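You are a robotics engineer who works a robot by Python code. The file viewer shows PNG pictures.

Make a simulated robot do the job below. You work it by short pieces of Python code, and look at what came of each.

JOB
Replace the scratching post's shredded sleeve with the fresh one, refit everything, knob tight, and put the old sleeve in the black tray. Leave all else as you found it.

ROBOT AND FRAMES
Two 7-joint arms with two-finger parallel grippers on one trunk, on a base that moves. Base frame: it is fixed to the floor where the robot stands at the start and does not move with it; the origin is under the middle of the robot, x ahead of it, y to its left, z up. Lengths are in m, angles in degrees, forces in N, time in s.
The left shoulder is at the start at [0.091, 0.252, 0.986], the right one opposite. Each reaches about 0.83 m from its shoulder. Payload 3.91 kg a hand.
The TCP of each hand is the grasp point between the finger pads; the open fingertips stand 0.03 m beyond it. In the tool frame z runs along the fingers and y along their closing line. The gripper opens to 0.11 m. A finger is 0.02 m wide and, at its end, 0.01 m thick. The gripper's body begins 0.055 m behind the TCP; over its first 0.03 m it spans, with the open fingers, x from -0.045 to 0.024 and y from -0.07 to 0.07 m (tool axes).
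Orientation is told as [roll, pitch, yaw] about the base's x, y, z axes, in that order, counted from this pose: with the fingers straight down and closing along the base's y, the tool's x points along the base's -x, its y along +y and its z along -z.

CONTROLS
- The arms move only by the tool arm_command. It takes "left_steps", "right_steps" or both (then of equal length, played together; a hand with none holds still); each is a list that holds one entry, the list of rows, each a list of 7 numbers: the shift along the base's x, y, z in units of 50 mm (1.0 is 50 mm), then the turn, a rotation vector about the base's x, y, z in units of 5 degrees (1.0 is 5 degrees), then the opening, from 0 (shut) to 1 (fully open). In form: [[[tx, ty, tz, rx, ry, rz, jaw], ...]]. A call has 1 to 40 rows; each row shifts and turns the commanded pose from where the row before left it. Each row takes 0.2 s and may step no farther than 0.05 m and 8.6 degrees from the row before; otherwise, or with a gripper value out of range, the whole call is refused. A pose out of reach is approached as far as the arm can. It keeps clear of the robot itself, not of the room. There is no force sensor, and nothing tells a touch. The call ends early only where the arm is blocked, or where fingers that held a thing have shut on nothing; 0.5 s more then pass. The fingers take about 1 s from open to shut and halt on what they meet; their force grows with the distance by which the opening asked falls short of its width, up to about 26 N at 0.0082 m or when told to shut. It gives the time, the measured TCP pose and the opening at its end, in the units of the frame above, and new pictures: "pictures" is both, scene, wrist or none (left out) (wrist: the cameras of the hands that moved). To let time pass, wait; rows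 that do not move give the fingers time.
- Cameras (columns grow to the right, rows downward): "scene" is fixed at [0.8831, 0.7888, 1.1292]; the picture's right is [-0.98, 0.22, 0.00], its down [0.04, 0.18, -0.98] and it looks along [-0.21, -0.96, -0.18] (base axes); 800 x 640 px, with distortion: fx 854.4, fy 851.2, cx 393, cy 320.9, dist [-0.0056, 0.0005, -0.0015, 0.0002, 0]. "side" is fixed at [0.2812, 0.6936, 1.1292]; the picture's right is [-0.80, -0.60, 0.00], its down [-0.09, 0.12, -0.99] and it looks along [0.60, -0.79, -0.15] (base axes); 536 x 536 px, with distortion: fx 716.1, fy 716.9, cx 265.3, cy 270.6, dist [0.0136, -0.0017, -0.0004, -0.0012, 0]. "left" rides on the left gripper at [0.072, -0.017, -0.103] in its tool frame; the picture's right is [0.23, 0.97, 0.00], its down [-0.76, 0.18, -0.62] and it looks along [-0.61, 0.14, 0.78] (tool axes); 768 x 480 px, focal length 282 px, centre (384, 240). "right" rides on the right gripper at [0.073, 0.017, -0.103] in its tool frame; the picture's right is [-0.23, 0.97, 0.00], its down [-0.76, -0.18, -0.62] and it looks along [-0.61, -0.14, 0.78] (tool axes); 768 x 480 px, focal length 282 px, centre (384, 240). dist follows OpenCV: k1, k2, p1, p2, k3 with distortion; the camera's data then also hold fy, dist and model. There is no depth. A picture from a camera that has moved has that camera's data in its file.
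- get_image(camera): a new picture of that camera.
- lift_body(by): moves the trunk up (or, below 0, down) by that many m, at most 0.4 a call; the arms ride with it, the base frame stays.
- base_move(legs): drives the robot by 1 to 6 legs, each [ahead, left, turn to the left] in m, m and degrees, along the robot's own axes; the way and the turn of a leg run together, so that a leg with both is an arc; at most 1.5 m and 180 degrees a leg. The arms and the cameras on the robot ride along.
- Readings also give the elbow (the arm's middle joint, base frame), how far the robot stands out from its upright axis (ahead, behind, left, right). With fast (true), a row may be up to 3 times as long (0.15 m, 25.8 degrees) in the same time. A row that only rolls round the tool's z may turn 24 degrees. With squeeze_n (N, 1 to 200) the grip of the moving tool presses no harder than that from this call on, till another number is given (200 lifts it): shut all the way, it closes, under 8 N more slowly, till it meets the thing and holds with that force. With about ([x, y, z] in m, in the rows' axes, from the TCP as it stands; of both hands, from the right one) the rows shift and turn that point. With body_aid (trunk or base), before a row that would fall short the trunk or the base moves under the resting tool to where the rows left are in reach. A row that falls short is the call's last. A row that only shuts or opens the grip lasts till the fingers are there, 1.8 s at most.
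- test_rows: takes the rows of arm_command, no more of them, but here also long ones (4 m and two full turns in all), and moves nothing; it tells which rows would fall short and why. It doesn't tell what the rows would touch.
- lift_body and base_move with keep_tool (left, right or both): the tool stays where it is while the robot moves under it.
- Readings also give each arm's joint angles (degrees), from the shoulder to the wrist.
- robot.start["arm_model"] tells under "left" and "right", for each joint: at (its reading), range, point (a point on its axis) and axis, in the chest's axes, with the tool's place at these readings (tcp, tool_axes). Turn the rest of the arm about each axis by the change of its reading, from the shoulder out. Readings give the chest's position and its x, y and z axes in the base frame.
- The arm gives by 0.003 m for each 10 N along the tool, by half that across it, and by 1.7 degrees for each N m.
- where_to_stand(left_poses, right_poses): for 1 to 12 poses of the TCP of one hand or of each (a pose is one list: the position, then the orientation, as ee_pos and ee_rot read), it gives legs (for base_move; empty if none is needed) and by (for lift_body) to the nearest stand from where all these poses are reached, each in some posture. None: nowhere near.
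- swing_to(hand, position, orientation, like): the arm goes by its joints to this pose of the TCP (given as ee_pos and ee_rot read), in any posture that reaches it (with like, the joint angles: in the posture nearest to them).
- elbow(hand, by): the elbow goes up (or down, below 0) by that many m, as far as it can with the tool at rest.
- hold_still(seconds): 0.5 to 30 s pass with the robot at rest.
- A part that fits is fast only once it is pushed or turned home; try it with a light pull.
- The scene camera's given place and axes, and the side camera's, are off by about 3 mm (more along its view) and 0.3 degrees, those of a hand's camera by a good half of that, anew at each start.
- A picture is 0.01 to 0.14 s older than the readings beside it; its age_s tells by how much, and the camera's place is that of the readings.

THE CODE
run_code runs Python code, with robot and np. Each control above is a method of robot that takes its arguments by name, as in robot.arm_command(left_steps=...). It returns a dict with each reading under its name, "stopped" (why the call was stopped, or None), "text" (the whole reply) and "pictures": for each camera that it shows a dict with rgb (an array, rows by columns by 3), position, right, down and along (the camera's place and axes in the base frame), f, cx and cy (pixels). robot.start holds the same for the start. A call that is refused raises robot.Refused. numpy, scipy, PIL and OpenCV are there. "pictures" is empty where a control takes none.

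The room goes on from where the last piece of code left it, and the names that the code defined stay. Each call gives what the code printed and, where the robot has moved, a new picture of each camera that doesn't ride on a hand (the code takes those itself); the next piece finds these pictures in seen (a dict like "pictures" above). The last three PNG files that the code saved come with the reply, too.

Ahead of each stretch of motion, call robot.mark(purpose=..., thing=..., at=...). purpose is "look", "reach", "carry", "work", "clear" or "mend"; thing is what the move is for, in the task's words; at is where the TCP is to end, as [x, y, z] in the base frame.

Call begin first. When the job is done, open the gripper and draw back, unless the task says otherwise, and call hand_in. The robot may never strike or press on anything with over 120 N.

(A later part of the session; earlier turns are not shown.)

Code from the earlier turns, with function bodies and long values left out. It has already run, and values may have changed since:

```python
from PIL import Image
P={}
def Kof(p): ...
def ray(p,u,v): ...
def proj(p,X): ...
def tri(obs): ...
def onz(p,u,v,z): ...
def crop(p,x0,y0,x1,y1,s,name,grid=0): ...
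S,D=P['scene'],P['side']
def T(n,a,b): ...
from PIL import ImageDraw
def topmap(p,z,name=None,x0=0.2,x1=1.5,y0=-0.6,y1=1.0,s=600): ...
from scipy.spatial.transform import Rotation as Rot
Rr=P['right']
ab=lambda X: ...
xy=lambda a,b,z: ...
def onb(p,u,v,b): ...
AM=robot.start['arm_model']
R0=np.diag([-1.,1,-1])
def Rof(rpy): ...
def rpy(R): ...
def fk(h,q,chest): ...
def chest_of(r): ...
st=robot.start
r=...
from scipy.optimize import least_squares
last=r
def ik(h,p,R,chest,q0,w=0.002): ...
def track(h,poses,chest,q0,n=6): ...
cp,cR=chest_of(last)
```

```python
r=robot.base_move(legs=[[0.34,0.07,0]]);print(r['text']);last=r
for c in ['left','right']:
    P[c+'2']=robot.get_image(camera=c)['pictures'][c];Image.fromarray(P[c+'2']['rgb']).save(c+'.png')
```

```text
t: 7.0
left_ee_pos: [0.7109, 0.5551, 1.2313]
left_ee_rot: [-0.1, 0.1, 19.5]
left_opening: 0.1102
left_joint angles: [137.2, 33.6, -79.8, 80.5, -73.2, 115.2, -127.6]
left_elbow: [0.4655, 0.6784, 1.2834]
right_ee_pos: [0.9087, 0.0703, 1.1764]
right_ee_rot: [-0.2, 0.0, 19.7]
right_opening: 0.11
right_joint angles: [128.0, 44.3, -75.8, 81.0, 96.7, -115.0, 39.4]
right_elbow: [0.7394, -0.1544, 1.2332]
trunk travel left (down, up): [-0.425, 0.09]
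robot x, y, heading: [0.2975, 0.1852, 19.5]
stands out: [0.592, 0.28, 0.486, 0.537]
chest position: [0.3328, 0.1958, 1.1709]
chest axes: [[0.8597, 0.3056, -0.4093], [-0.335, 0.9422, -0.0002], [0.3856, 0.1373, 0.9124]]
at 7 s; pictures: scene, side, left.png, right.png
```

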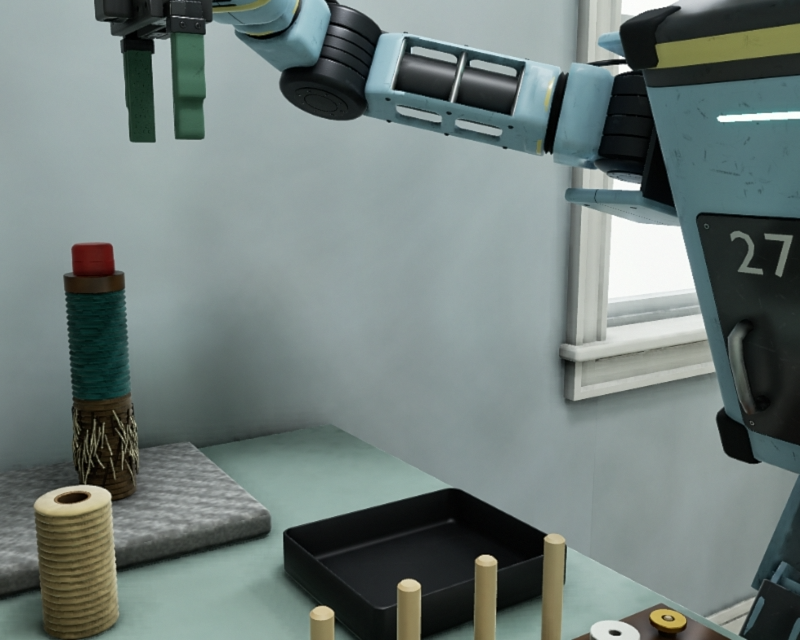

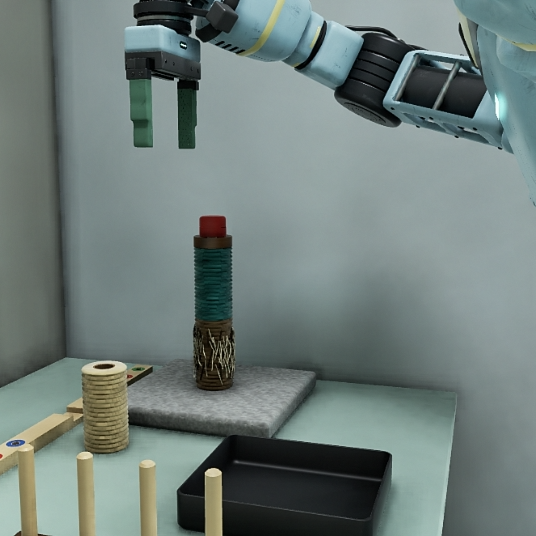

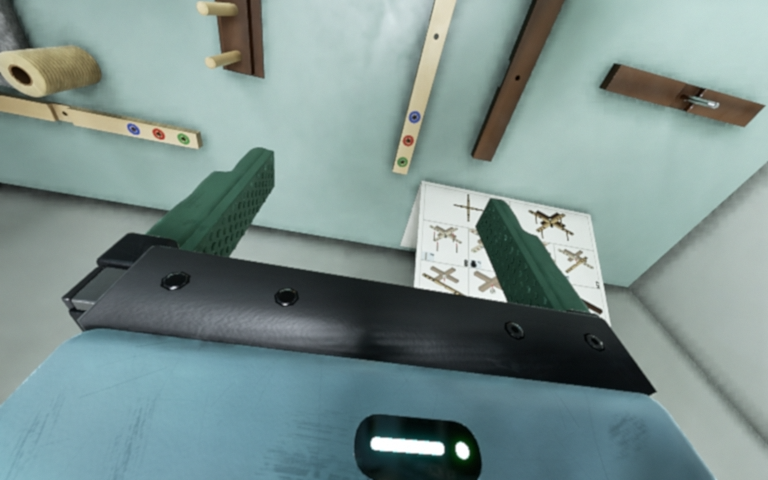

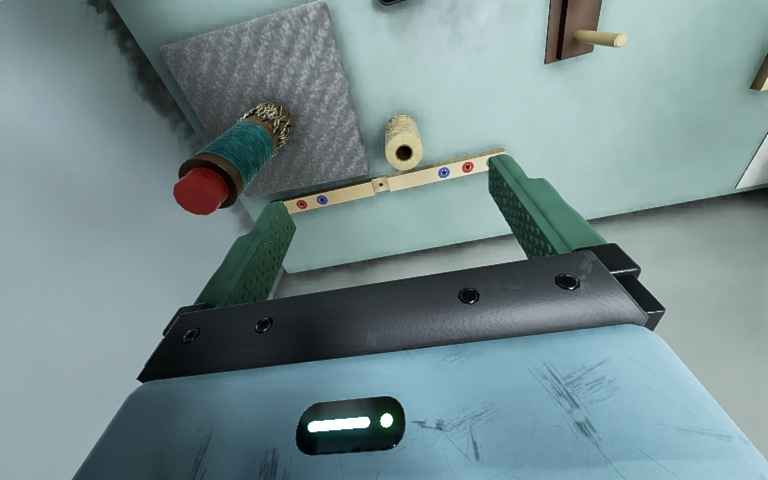

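```python
def overlay(p,x0,y0,x1,y1,s,name,curves=(),pts=(),grid=20):
    crop(p,x0,y0,x1,y1,s,name,grid)
    im=Image.open(name).convert('RGB');d=ImageDraw.Draw(im)
    f=lambda X:[((u-x0+.5)*s,(v-y0+.5)*s) for u,v in proj(p,X)]
    for c in curves: d.line(f(c),fill=(0,255,255),width=1)
    if len(pts):
        for u,v in f(pts): d.ellipse([u-2,v-2,u+2,v+2],outline=(255,255,0))
    im.save(name)
def circ(c,r,z=None,n=48):
    t=np.linspace(0,2*np.pi,n+1);return np.stack([c[0]+r*np.cos(t),c[1]+r*np.sin(t),np.full(n+1,c[2] if z is None else z)],1)
def tips(r,h='right'):
    p=np.array(r[h+'_ee_pos']);R=Rof(r[h+'_ee_rot']);o=r[h+'_opening']/2
    return [np.array([[x,s*y,0.03] for x,y in [(-.01,o),(.01,o),(.01,o+.01),(-.01,o+.01),(-.01,o)]])@R.T+p for s in (1,-1)]
S2,D2=seen['scene'],seen['side'];r2=last
overlay(S2,100,60,220,160,8,'a.png',tips(last))
overlay(D2,115,90,215,165,9,'b.png',tips(last))
C=np.array([0.9942,-0.1136,0])
overlay(P['right2'],150,80,440,230,5,'c.png',[circ(C,.021,1.0477),circ(C,.0305,1.0176),circ(C,.03,0.89),circ([0.9954,0.1011,0.8641],.03),circ([0.9954,0.1011,0.8641],.0125)])
```

```text
at 7 s; pictures: a.png, b.png, c.png
```

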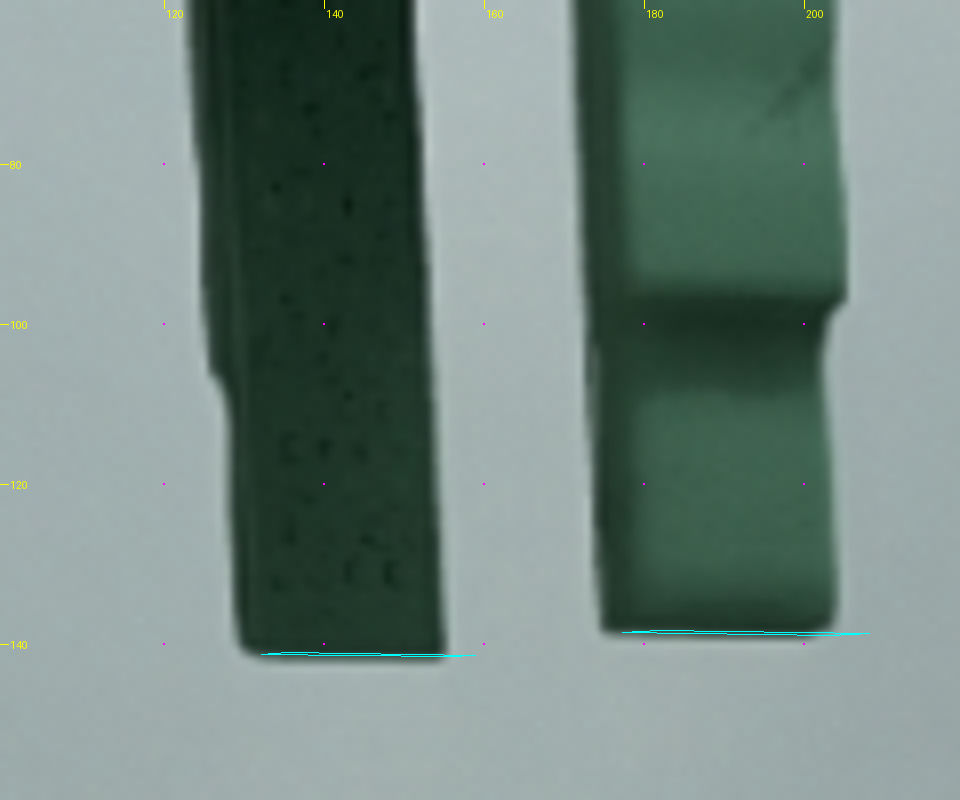

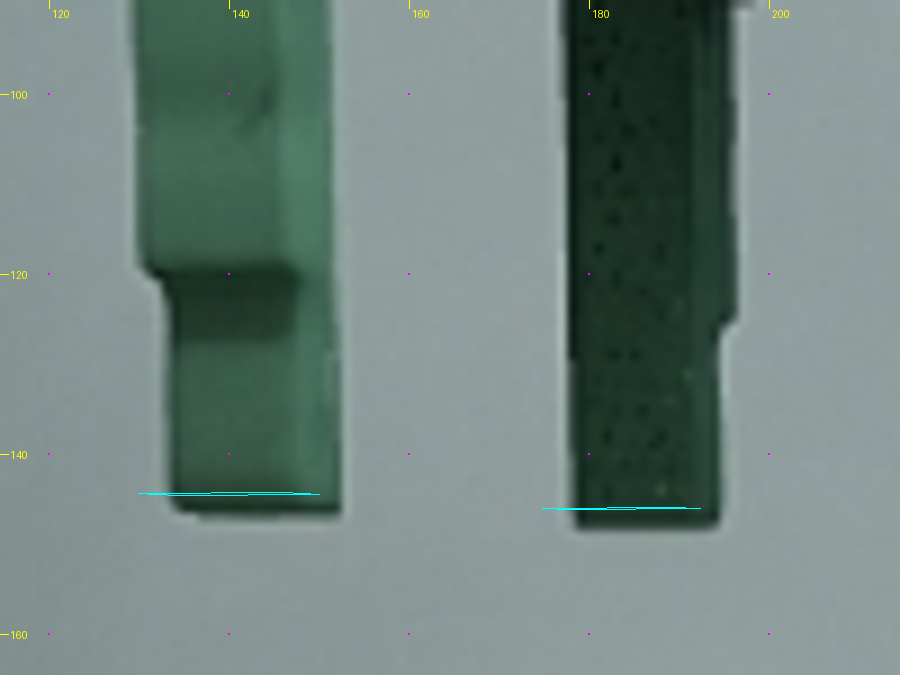

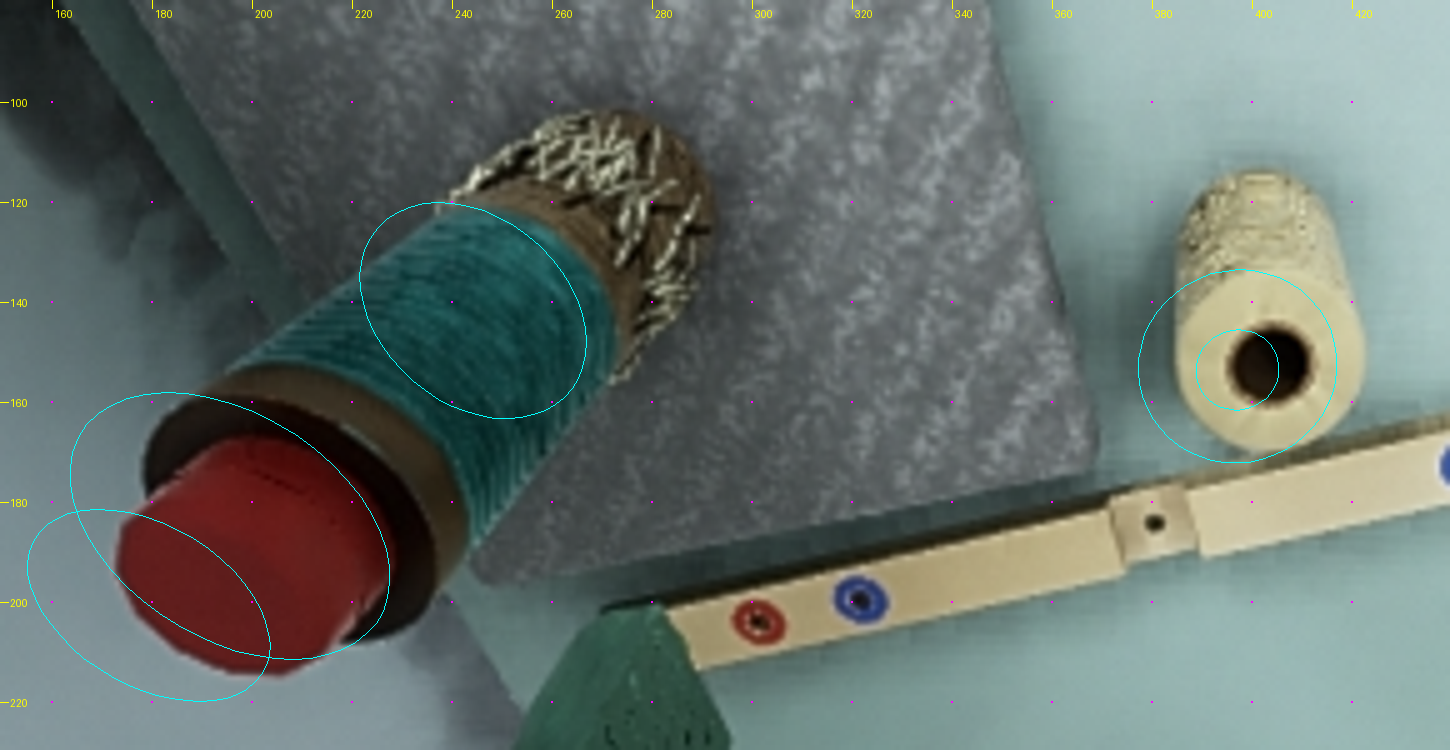

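```python
CAL={k:np.zeros(6) for k in ['scene','side','right']}
def cal(p,name,x=None):
    x=CAL[name] if x is None else x
    R=np.array([p['right'],p['down'],p['along']],float).T
    u,_,vt=np.linalg.svd(R);R=u@vt
    R2=R@Rot.from_rotvec(x[3:]).as_matrix()
    q=dict(p);q['position']=np.array(p['position'])+R@x[:3];q['right'],q['down'],q['along']=R2.T
    return q
def toolpt(r,v,h='right'): return np.array(r[h+'_ee_pos'])+Rof(r[h+'_ee_rot'])@np.array(v)
OBS=[] # (cam,pic,landmark or xyz,(u,v),sigma)
LM={'knobtop':[.99,-.105,1.048],'freshtop':[.99,.11,.865],'corner':[.71,-.39,.755],'peg4':[.825,.334,.874],'peg3':[.768,.314,.874],'peg2':[.711,.293,.874],'peg1':[.655,.273,.874]}
for n,a,b in [('knobtop',(91.5,243.3),(212,215.5)),('freshtop',(72,497),(103.6,365.7)),('corner',(331,424),(456,392)),('peg1',(554,536),(213,470)),('peg2',(486,557),(148,461)),('peg3',(409,581),(85,454)),('peg4',(322,608),(26,447))]:
    s=0.5 if 'top' in n else 1.2
    OBS+= [('scene',S,n,a,s),('side',D,n,b,s)]
R2p=P['right2']
OBS+=[('right',R2p,'freshtop',(403.5,152.3),.7),('right',R2p,'knobtop',(195.5,196.5),2),('right',Rr,'corner',(365,233),1.2),('right',P['right1'],'corner',(226,120),1.5)]
OBS+=[('scene',S2,toolpt(r2,[0,-.059,.03]),(142.3,142),.8),('scene',S2,toolpt(r2,[0,.059,.03]),(189.3,139.3),.8),('side',D2,toolpt(r2,[0,.059,.03]),(143,146.8),.7),('side',D2,toolpt(r2,[0,-.059,.03]),(186.4,148.2),.7)]
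def bundle():
    names=list(LM);cams=list(CAL)
    sg=np.r_[[.003,.003,.005],[np.radians(.3)]*3,[.003,.003,.005],[np.radians(.3)]*3,[.0017,.0017,.003],[np.radians(.18)]*3]
    def f(x):
        c={k:x[6*i:6*i+6] for i,k in enumerate(cams)};L={n:x[18+3*i:21+3*i] for i,n in enumerate(names)}
        res=[x[:18]/sg]
        for k,p,X,uv,s in OBS:
            res.append((proj(cal(p,k,c[k]),L[X] if isinstance(X,str) else X)[0]-uv)/s)
        return np.concatenate(res)
    s=least_squares(f,np.r_[np.concatenate([CAL[k] for k in cams]),np.concatenate([LM[n] for n in names])],x_scale=.001)
    for i,k in enumerate(cams): CAL[k]=s.x[6*i:6*i+6];print(k,CAL[k][:3]*1000,np.degrees(CAL[k][3:]))
    for i,n in enumerate(names): LM[n]=s.x[18+3*i:21+3*i];print(n,LM[n])
    print(np.round(s.fun[18:].reshape(-1,2),1).tolist())
bundle()

cmd={'p':np.array(last['right_ee_pos']),'R':Rof(last['right_ee_rot']),'j':1.0}
def plan(wps,v=0.032,w=7.5,blend=0.02,ramp=2.0):
    # wps: list of (p,R,jaw[,speed]); None keeps the former value. Smooth rows through them.
    ps=[cmd['p']];Rs=[cmd['R']];js=[cmd['j']];ts=[0]
    for wp in wps:
        p,R,j=wp[:3];vv=wp[3] if len(wp)>3 else v
        p=ps[-1] if p is None else np.array(p,float);R=Rs[-1] if R is None else R;j=js[-1] if j is None else j
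        ang=np.degrees(Rot.from_matrix(R@Rs[-1].T).magnitude())
        ts.append(ts[-1]+max(np.linalg.norm(p-ps[-1])/vv,ang/w,abs(j-js[-1])/0.2,1e-3));ps.append(p);Rs.append(R);js.append(j)
    from scipy.spatial.transform import Slerp
    ts=np.array(ts);ps=np.array(ps);sl=Slerp(ts,Rot.from_matrix(np.array(Rs)))
    N=int(np.ceil(ts[-1]+ramp));rows=[];pp,Rp=cmd['p'],cmd['R']
    for k in range(1,N+1):
        t=(ts[-1]+ramp)*k/N
        tt=np.clip(np.linspace(t-ramp,t,21),0,ts[-1])
        p=np.array([np.interp(tt,ts,ps[:,i]).mean() for i in range(3)]);R=sl(tt).mean().as_matrix();j=float(np.interp(tt,ts,js).mean())
        rows.append([*((p-pp)/0.05),*(np.degrees(Rot.from_matrix(R@Rp.T).as_rotvec())/5),min(1,max(0,j))]);pp,Rp=p,R
    return [[float(x) for x in r_] for r_ in rows],(ps[-1],Rs[-1],js[-1])
LOG=[]
def show(r):
    print('t',r['t'],'stopped',r['stopped'],'pos',r['right_ee_pos'],'rot',r['right_ee_rot'],'open',r['right_opening'])
    print('  err mm',np.round((np.array(r['right_ee_pos'])-cmd['p'])*1000,1),'deg',np.round(np.degrees(Rot.from_matrix(Rof(r['right_ee_rot'])@cmd['R'].T).as_rotvec()),2),'q',r['right_joint angles'],'elbow ab',np.round(ab(np.array(r['right_elbow'])),3))
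def run(rows,end,**kw):
    global last
    r=robot.arm_command(right_steps=[rows],**kw);last=r
    cmd['p'],cmd['R'],cmd['j']=np.array(end[0]),end[1],end[2]
    LOG.append((dict(cmd),{k:v for k,v in r.items() if k!='pictures'}));show(r)
    if r['stopped']: print(r['text']);raise RuntimeError('stopped')
    return r
def go(wps,v=0.032,w=7.5,ramp=2.0,**kw):
    rows,end=plan(wps,v,w,ramp=ramp);return run(rows,end,**kw)
def test(wps,**k):
    rows,end=plan(wps,**k);print(len(rows),robot.test_rows(right_steps=[rows])['text'])
def grip(j,**kw): return run([[0,0,0,0,0,0,j]],(cmd['p'],cmd['R'],j),**kw)
def snap():
    return {c:robot.get_image(camera=c)['pictures'][c] for c in ['scene','side','right']}
Y=lambda y:Rof([0,0,y])
K=LM['knobtop']
test([([K[0],K[1],1.10],Y(-120),0.7)])
test([([K[0],K[1],1.055],Y(-120),0.7),(None,Y(0),None),(None,Y(100),None),(None,Y(195),None)],w=15)
```

```text
scene [-0.1157 -0.9266  2.526 ] [0.0083 0.1678 0.0176]
side [-0.1794 -0.8997 -2.2031] [ 0.0711 -0.2077  0.0691]
right [-0.2868  1.5027 -3.729 ] [-0.0352 -0.0405  0.0063]
knobtop [ 0.9889 -0.1007  1.0504]
freshtop [0.991  0.1099 0.869 ]
corner [ 0.7132 -0.3793  0.7597]
peg4 [0.824  0.3382 0.8774]
peg3 [0.7677 0.3177 0.8775]
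peg2 [0.7113 0.2965 0.8777]
peg1 [0.6556 0.2762 0.8775]
[[0.4, 0.3], [-0.5, -0.1], [-0.1, -0.3], [0.1, 0.4], [-0.3, 0.1], [0.2, 0.2], [-0.1, -0.3], [-0.1, 0.4], [-0.1, -0.4], [-0.1, 0.5], [0.0, 0.2], [0.1, -0.3], [0.1, 0.5], [0.2, -0.8], [0.2, -0.0], [-0.8, 0.9], [0.4, 0.9], [-0.1, -1.1], [0.2, -0.2], [-0.4, -0.0], [0.6, -0.2], [-0.4, -0.2]]
21 every row is in reach
33 every row is in reach
at 7 s; pictures: scene, side
```

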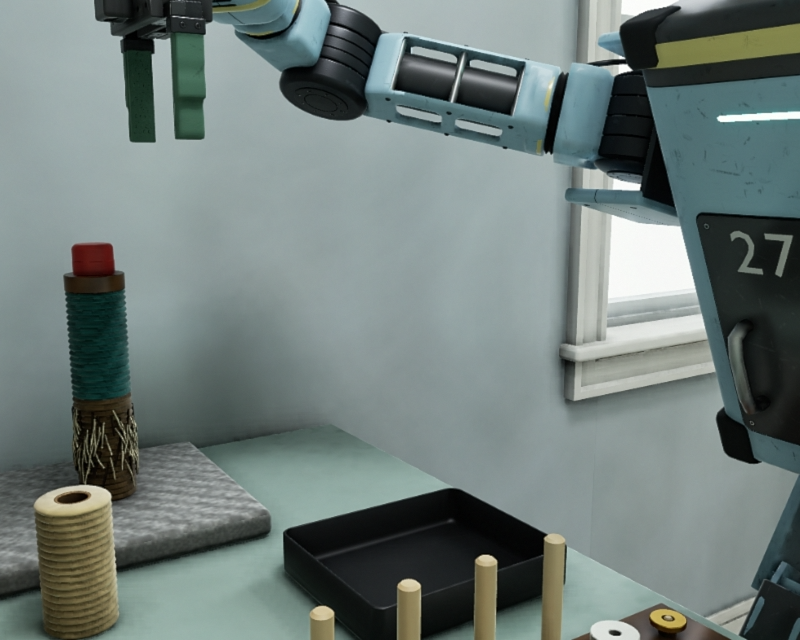

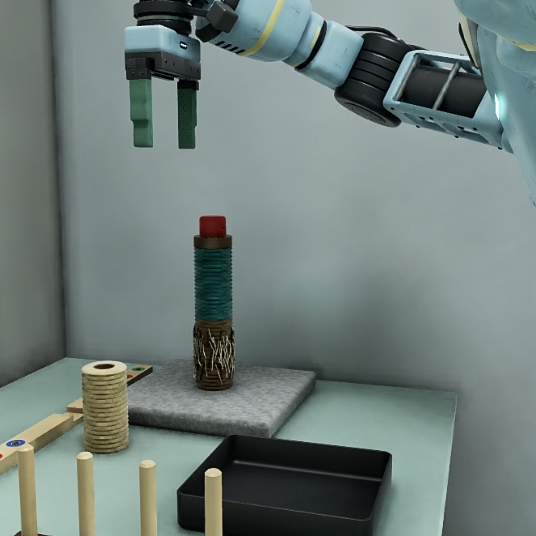

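```python
robot.mark(purpose='reach',thing='knob',at=[float(K[0]),float(K[1]),1.056])
r=go([([K[0],K[1],1.11],Y(-105),0.72),([K[0],K[1],1.088],Y(-120),0.7)],w=8.3)
r3=r;N3=snap()
Sc,Dc,Rc=[cal(N3[c],c) for c in ['scene','side','right']]
overlay(Sc,20,180,180,300,7,'a.png',tips(r)+[circ(K,.021)])
overlay(Dc,160,170,270,260,9,'b.png',tips(r)+[circ(K,.021)])
overlay(Rc,270,100,500,280,5,'c.png',tips(r)+[circ(K,.021),circ(K,.03,1.020)])
```

```text
t 11.2 stopped None pos [0.9888, -0.1, 1.0863] rot [-0.1, 0.0, -120.1] open 0.0779
  err mm [-0.1  0.7 -1.7] deg [ 0.05  0.09 -0.1 ] q [133.7, 56.9, -101.8, 66.1, 97.9, -98.6, 148.5] elbow ab [ 0.589 -0.447  1.229]
at 11 s; pictures: scene, side, a.png, b.png, c.png
```

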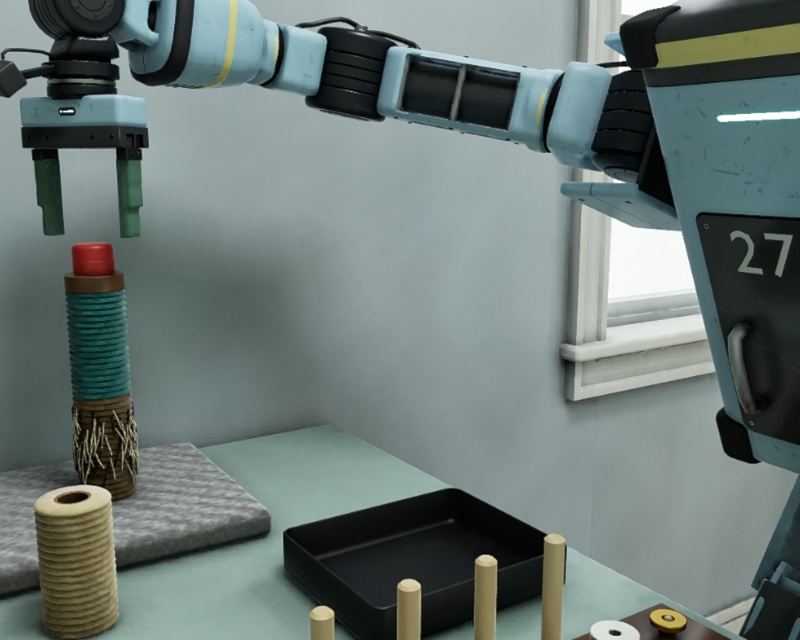

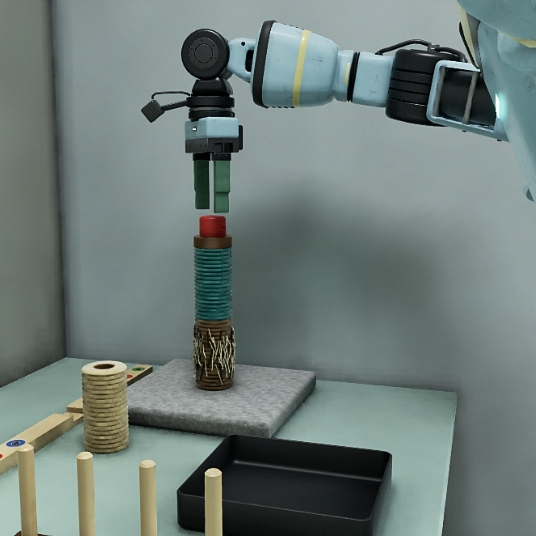

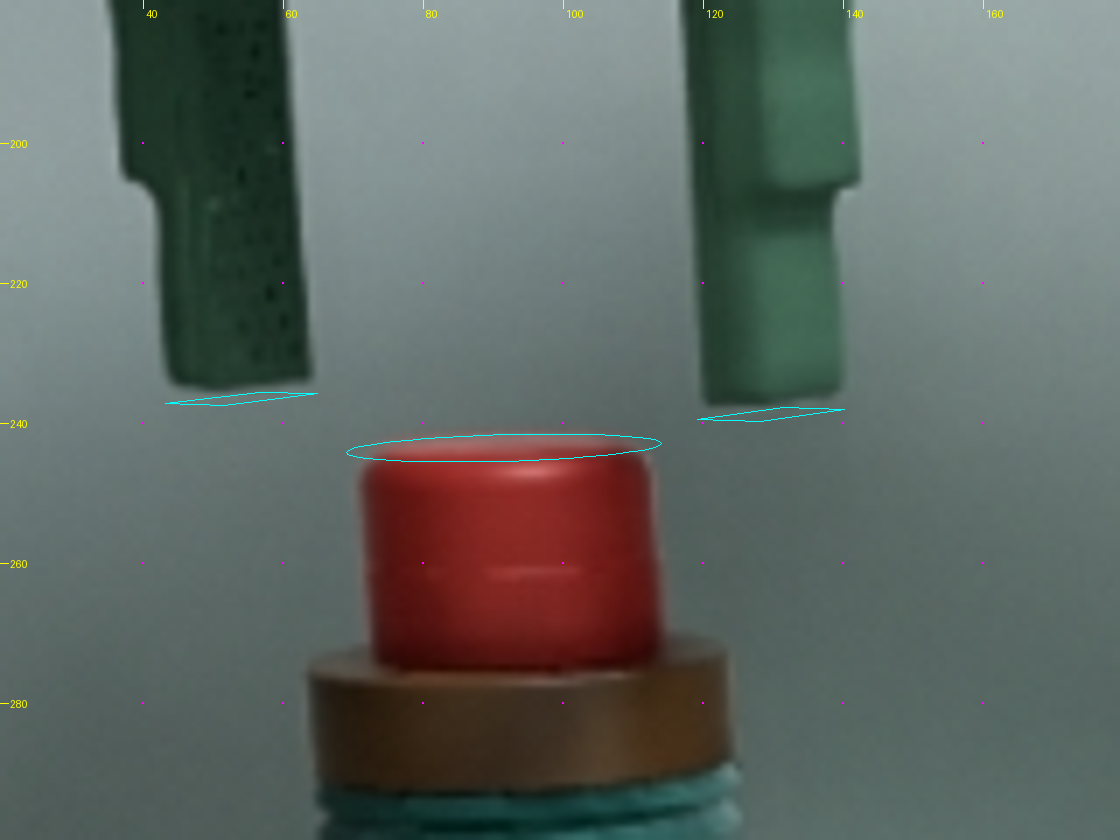

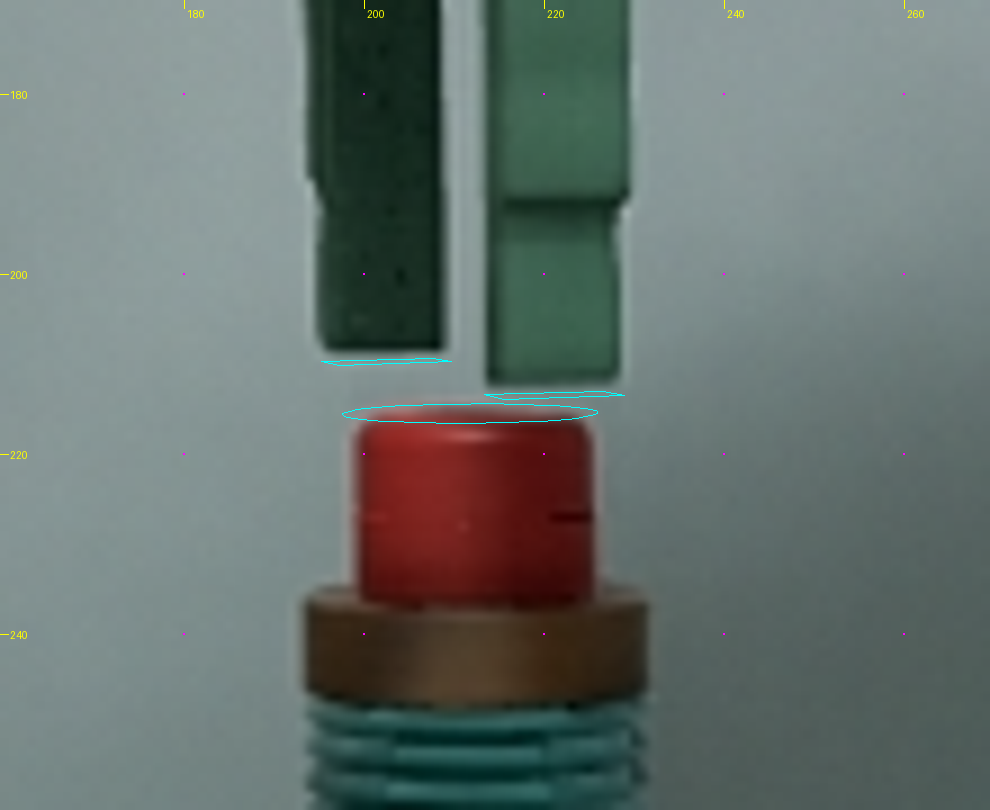

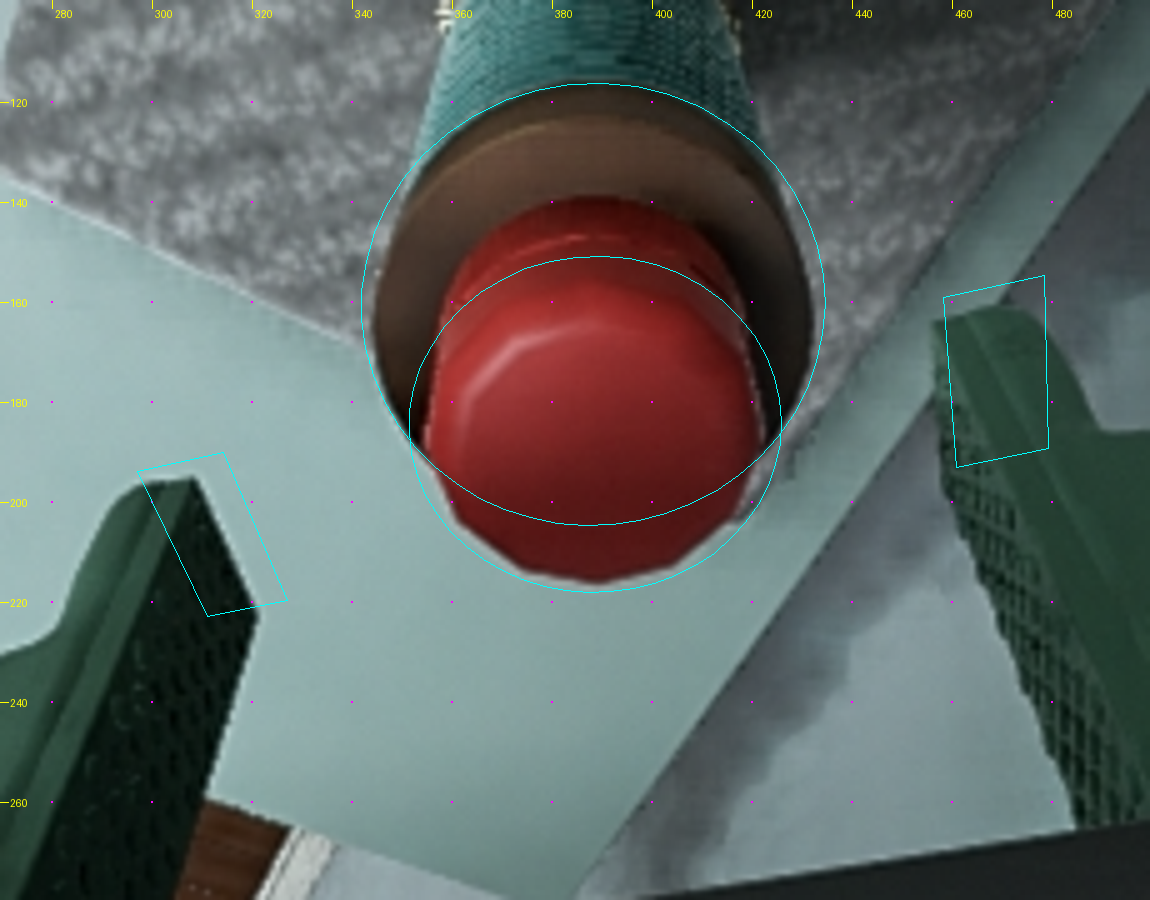

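```python
def mount(p,r):
    R=Rof(r['right_ee_rot']);return R.T@(np.array(p['position'])-r['right_ee_pos']),R.T@np.array([p['right'],p['down'],p['along']]).T
for p_,r_ in [(N3['right'],r3),(R2p,r2),(Rr,st)]: print(*mount(p_,r_))
mp,mR=mount(N3['right'],r3)
def handcam(p,R,rgb=None):
    q={'position':np.array(p)+R@mp,'f':281.9,'cx':383.5,'cy':239.5,'rgb':rgb};q['right'],q['down'],q['along']=(R@mR).T;return q
TC=handcam(np.zeros(3),np.eye(3))
for o,pts_ in [(0.0779/2,[(308.3,195.2),(321.3,222.3),(456,163.8),(457.7,197.5)]),(0.055,[(281.5,201),(296,227.5),(488.7,158.3),(489,191.5)])]:
    for X,uv in zip([(.01,-o,.03),(-.01,-o,.03),(.01,o,.03),(-.01,o,.03)],pts_):
        print(proj(TC,X)[0]-uv)
```

```text
[ 0.0726  0.0154 -0.1037] [[-0.2273 -0.763  -0.6051]
 [ 0.9738 -0.1776 -0.1419]
 [ 0.0008 -0.6216  0.7833]]
[ 0.0721  0.0189 -0.1028] [[-0.2277 -0.7611 -0.6073]
 [ 0.9738 -0.1782 -0.1418]
 [-0.0003 -0.6237  0.7817]]
[ 0.0735  0.0174 -0.1019] [[-0.2269 -0.7606 -0.6083]
 [ 0.974  -0.1773 -0.1415]
 [-0.0003 -0.6246  0.781 ]]
[ 2.8352 -3.8782]
[ 3.1139 -0.9082]
[ 2.9076 -4.3017]
[ 3.6432 -3.1929]
[ 1.8478 -3.6941]
[ 2.4845 -0.9794]
[ 3.6151 -5.9961]
[ 3.0766 -3.272 ]
at 11 s; pictures: none, as the robot has not moved
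```

```python
mp=np.array([0.0728,0.017,-0.103]);mR=Rot.from_matrix(np.array([mount(p_,r_)[1] for p_,r_ in [(N3['right'],r3),(R2p,r2),(Rr,st)]])).mean().as_matrix()
def pose_est(r,pic):
    Rp=np.array([pic['right'],pic['down'],pic['along']]).T@mR.T
    R=Rot.from_matrix(np.array([Rp]+([Rof(r['right_ee_rot'])] if r else []))).mean().as_matrix()
    p=np.array(pic['position'])-R@mp
    return ((p+np.array(r['right_ee_pos']))/2 if r else p),R
STOP={'0':pose_est(st,Rr),'1':pose_est(None,P['right1']),'2':pose_est(r2,R2p),'3':pose_est(r3,N3['right'])};DS={k:np.zeros(6) for k in STOP}
def spose(k,d=None):
    d=DS[k] if d is None else d;return STOP[k][0]+d[:3],Rot.from_rotvec(d[3:]).as_matrix()@STOP[k][1]
O2=[(c,None,n,uv,s) for c,p_,n,uv,s in OBS if isinstance(n,str) and c!='right']
O2+=[('right','2','freshtop',(403.5,152.3),.5),('right','2','knobtop',(195.5,196.5),2.5),('right','0','corner',(365,233),1.2),('right','1','corner',(226,120),1.5)]
O2+=[('scene','2',(0,-.059,.03),(142.3,142),.7),('scene','2',(0,.059,.03),(189.3,139.3),.7),('side','2',(0,.059,.03),(143,146.8),.5),('side','2',(0,-.059,.03),(186.4,148.2),.5)]
O2+=[('scene','3',(0,.0435,.03),(53.9,234.2),.5),('scene','3',(0,-.0435,.03),(130,236.5),.5),('side','3',(0,.0435,.03),(202,208.3),.5),('side','3',(0,-.0435,.03),(221,212),.5)]
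for o,pts_ in [(0.0779/2,[(308.3,195.2),(321.3,222.3),(456,163.8),(457.7,197.5)]),(0.055,[(281.5,201),(296,227.5),(488.7,158.3),(489,191.5)])]:
    for X,uv in zip([(.0095,-o,.03),(-.0095,-o,.03),(.0095,o,.03),(-.0095,o,.03)],pts_): O2.append(('right','3',X,uv,1.2))
LM['captop']=np.array([.989,-.1,1.021])
O2+=[('scene',None,'captop',(93.6,273.3),.5),('side',None,'captop',(212.3,235.7),.5)]
CIRC=[('3','captop',uv) for uv in [(388,122.5),(344,165),(432,165),(356,137),(420,137),(348,183),(428,183)]]
def bundle2():
    names=list(LM);cams=list(CAL);stops=list(STOP);n0=18+6*len(stops)
    sg=np.r_[[.003,.003,.005],[np.radians(.3)]*3,[.003,.003,.005],[np.radians(.3)]*3,[.0017,.0017,.003],[np.radians(.18)]*3,([.0007]*3+[np.radians(.08)]*3)*len(stops)]
    def f(x):
        c={k:x[6*i:6*i+6] for i,k in enumerate(cams)};L={n:x[n0+3*i:n0+3+3*i] for i,n in enumerate(names)}
        Q={k:spose(k,x[18+6*i:24+6*i]) for i,k in enumerate(stops)}
        F={'scene':cal(S,'scene',c['scene']),'side':cal(D,'side',c['side'])};H={k:cal(handcam(*Q[k]),'right',c['right']) for k in stops}
        res=[x[:n0]/sg]
        for k,sn,X,uv,s in O2:
            Xw=L[X] if isinstance(X,str) else Q[sn][0]+Q[sn][1]@np.array(X)
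            res.append((proj(H[sn] if k=='right' else F[k],Xw)[0]-uv)/s)
        for sn,n,uv in CIRC: res.append([(np.linalg.norm(onz(H[sn],*uv,L[n][2])-L[n])-0.028)/0.0005])
        return np.concatenate(res)
    s=least_squares(f,np.r_[np.concatenate([CAL[k] for k in cams]),np.concatenate([DS.get(k,np.zeros(6)) for k in stops]),np.concatenate([LM[n] for n in names])],x_scale=.001)
    for i,k in enumerate(cams): CAL[k]=s.x[6*i:6*i+6];print(k,CAL[k][:3]*1000,np.degrees(CAL[k][3:]))
    for i,k in enumerate(stops): DS[k]=s.x[18+6*i:24+6*i];print(k,spose(k)[0],rpy(spose(k)[1]),DS[k][:3]*1000)
    for i,n in enumerate(names): LM[n]=s.x[n0+3*i:n0+3+3*i];print(n,LM[n])
    print(np.round(s.fun[n0:],1).tolist())
bundle2()
K=LM['knobtop'];Rc=cal(handcam(*spose('3'),N3['right']['rgb']),'right')
overlay(Rc,270,100,500,280,5,'c.png',[circ(K,.019,K[2]-.003),circ(LM['captop'],.028),circ(K,.019,LM['captop'][2])])
overlay(cal(N3['scene'],'scene'),20,180,180,300,7,'a.png',[circ(K,.019),circ(LM['captop'],.028)])
```

```text
scene [-0.5561 -0.7045  3.0145] [-0.0141  0.2166 -0.0939]
side [-1.1226 -1.496  -1.776 ] [-0.0029 -0.1378 -0.0691]
right [ 0.0454 -1.2137 -0.6759] [-0.0596 -0.0246 -0.1241]
0 [ 0.5388 -0.3091  0.9958] [ 0.0003 -0.0656  0.0184] [0.2148 0.0728 0.1386]
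1 [ 0.612  -0.1091  1.1745] [-0.156  -0.2598 19.831 ] [-0.2717 -0.11   -0.0375]
2 [0.9086 0.071  1.1755] [-0.1946 -0.0421 19.6835] [-0.0893 -0.3109 -0.7734]
3 [ 0.9882 -0.0993  1.0872] [  -0.1105    0.0712 -120.0835] [0.0954 0.3638 0.5596]
knobtop [ 0.9885 -0.1005  1.0493]
freshtop [0.9905 0.1093 0.8678]
corner [ 0.7123 -0.3776  0.7597]
peg4 [0.8236 0.338  0.8768]
peg3 [0.7674 0.3175 0.8771]
peg2 [0.711  0.2965 0.8774]
peg1 [0.6553 0.2763 0.8773]
captop [ 0.989  -0.1021  1.0194]
[0.4, 0.2, -0.6, 0.0, -0.0, -0.2, 0.4, 0.5, -0.1, -0.0, -0.2, 0.4, -0.1, -0.3, -0.1, 0.4, -0.1, -0.4, -0.1, 0.5, 0.0, 0.2, 0.1, -0.3, 0.1, 0.6, 0.2, -0.9, 0.4, 0.5, -1.1, 1.1, 0.4, 0.9, -0.4, -1.3, 0.2, -0.5, -0.3, -0.1, 0.4, -0.3, -1.1, -0.5, 1.1, 0.3, -0.8, 0.4, 0.7, 0.3, -0.2, 0.3, 0.4, -0.1, 0.2, 0.9, -0.2, 0.2, 0.4, -0.6, -0.3, -0.0, -0.3, 0.7, 0.2, -1.0, -0.1, -0.6, -0.5, -0.3, 0.3, -0.4, 1.2, 0.4, 0.5, -0.0, -0.3, 0.9, 1.4]
at 11 s; pictures: c.png, a.png
```

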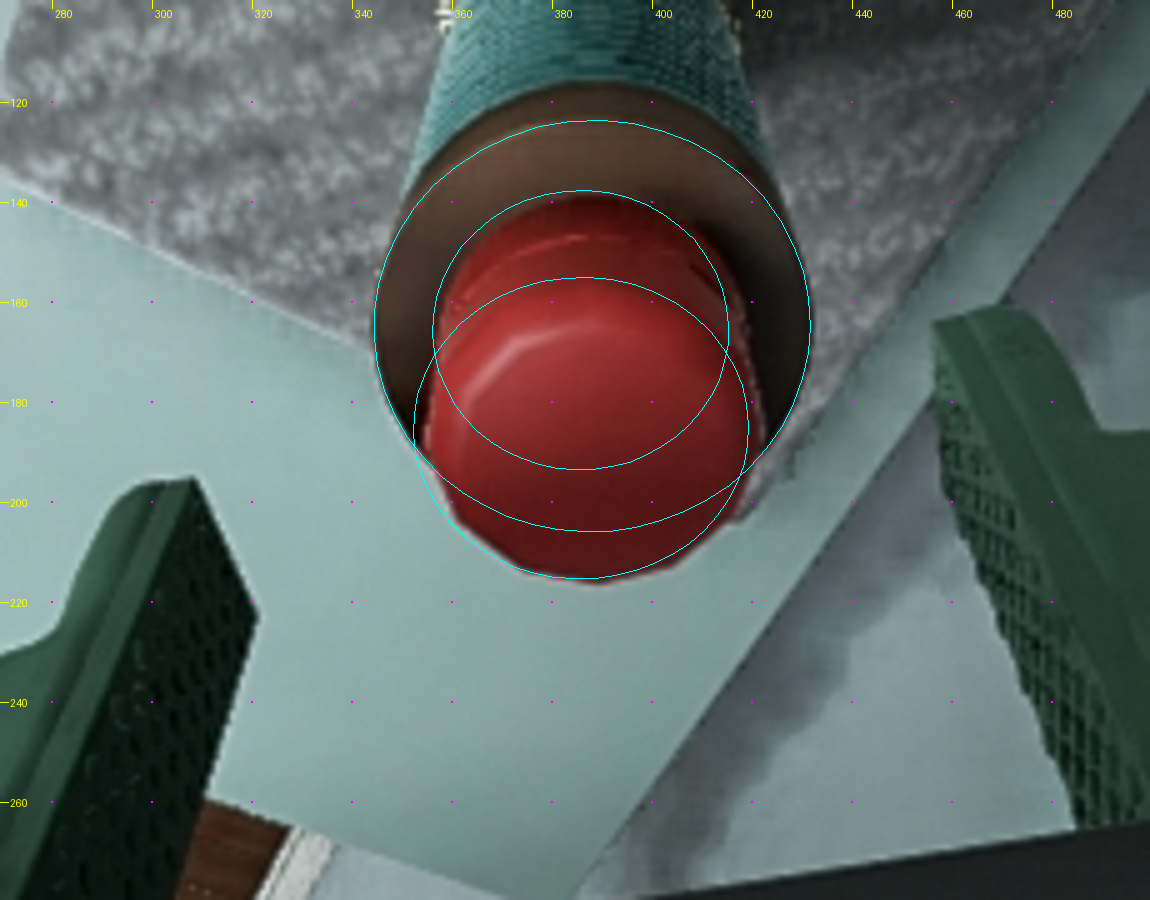

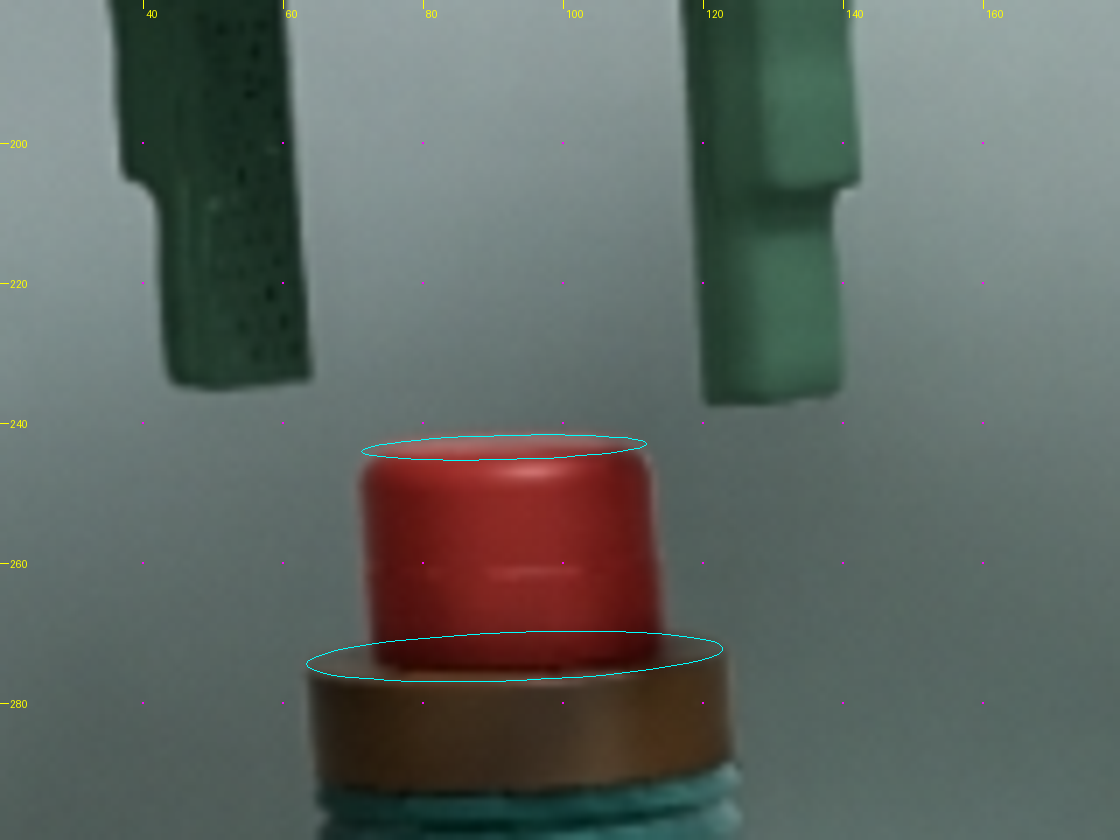

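```python
vs=np.array([onz(Rc,*q,K[2]-.003) for q in [(389,216),(374,213.5),(361,204),(404,213),(416,203),(422,189),(354.5,189)]])
PC=np.array([0.9888,-0.1020])
an=np.degrees(np.arctan2(vs[:,1]-PC[1],vs[:,0]-PC[0]));print(an,an%30,np.linalg.norm(vs[:,:2]-PC,axis=1))
face=np.median(an%30)-15;print(face)
yaw0=-120+float(np.clip(face,-8,8))
cmd['p']=spose('3')[0].copy()
at=lambda z,c=None:np.array([*(PC if c is None else c[:2]),z])
go([(at(1.0545),Y(yaw0),0.5)],v=0.02)
grip(0.0)
N4=snap()
robot.mark(purpose='work',thing='knob',at=at(1.055).tolist())
def roll(deg,dz=0,step=15,**kw):
    n=int(np.ceil(abs(deg)/step))+1
    w=np.ones(n);w[0]=w[-1]=.5;w/=w.sum()
    rows=[[0,0,float(dz*x/0.05),0,0,float(deg*x/5),cmd['j']] for x in w]
    return run(rows,(cmd['p']+[0,0,dz],Rot.from_euler('z',deg,degrees=True).as_matrix()@cmd['R'],cmd['j']),**kw)
roll(20,step=7)
N5=snap()
def pair(A,B,box,s,name):
    ims=[Image.fromarray(x['rgb']).crop(box).resize((int((box[2]-box[0])*s),int((box[3]-box[1])*s)),Image.BICUBIC) for x in (A,B)]
    im=Image.new('RGB',(ims[0].width*2,ims[0].height));im.paste(ims[0],(0,0));im.paste(ims[1],(ims[0].width,0));im.save(name)
pair(N4['scene'],N5['scene'],(30,190,160,330),5,'a.png');pair(N4['right'],N5['right'],(200,0,560,300),2,'b.png')
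Image.fromarray(np.clip(np.abs(N5['scene']['rgb'].astype(int)-N3['scene']['rgb'])*4,0,255).astype(np.uint8)).save('c.png')
```

```text
[-130.4732 -159.3346  169.4335 -101.928   -72.3813  -43.4023  137.3765] [19.5268 20.6654 19.4335 18.072  17.6187 16.5977 17.3765] [0.0186 0.0187 0.0188 0.0192 0.0191 0.0195 0.0191]
3.0719857471218006
t 12.5 stopped None pos [0.9897, -0.1041, 1.0556] rot [0.0, -0.1, -117.1] open 0.0555
  err mm [ 0.9 -2.1  1.1] deg [-0.09  0.05 -0.17] q [130.2, 58.1, -101.6, 67.3, 97.0, -95.3, 145.3] elbow ab [ 0.59  -0.45   1.216]
t 13.4 stopped None pos [0.9902, -0.1045, 1.0548] rot [0.0, -0.1, -117.0] open 0.0389
  err mm [ 1.4 -2.5  0.3] deg [-0.09  0.05 -0.07] q [130.2, 58.2, -101.5, 67.5, 97.0, -95.3, 145.4] elbow ab [ 0.588 -0.451  1.214]
t 14.6 stopped None pos [0.9888, -0.1023, 1.0546] rot [0.0, -0.1, -97.3] open 0.0387
  err mm [ 0.  -0.3  0.1] deg [-0.1   0.01 -0.37] q [131.4, 58.1, -103.3, 67.8, 97.7, -94.8, 125.8] elbow ab [ 0.585 -0.448  1.216]
at 15 s; pictures: scene, side, a.png, b.png, c.png
```

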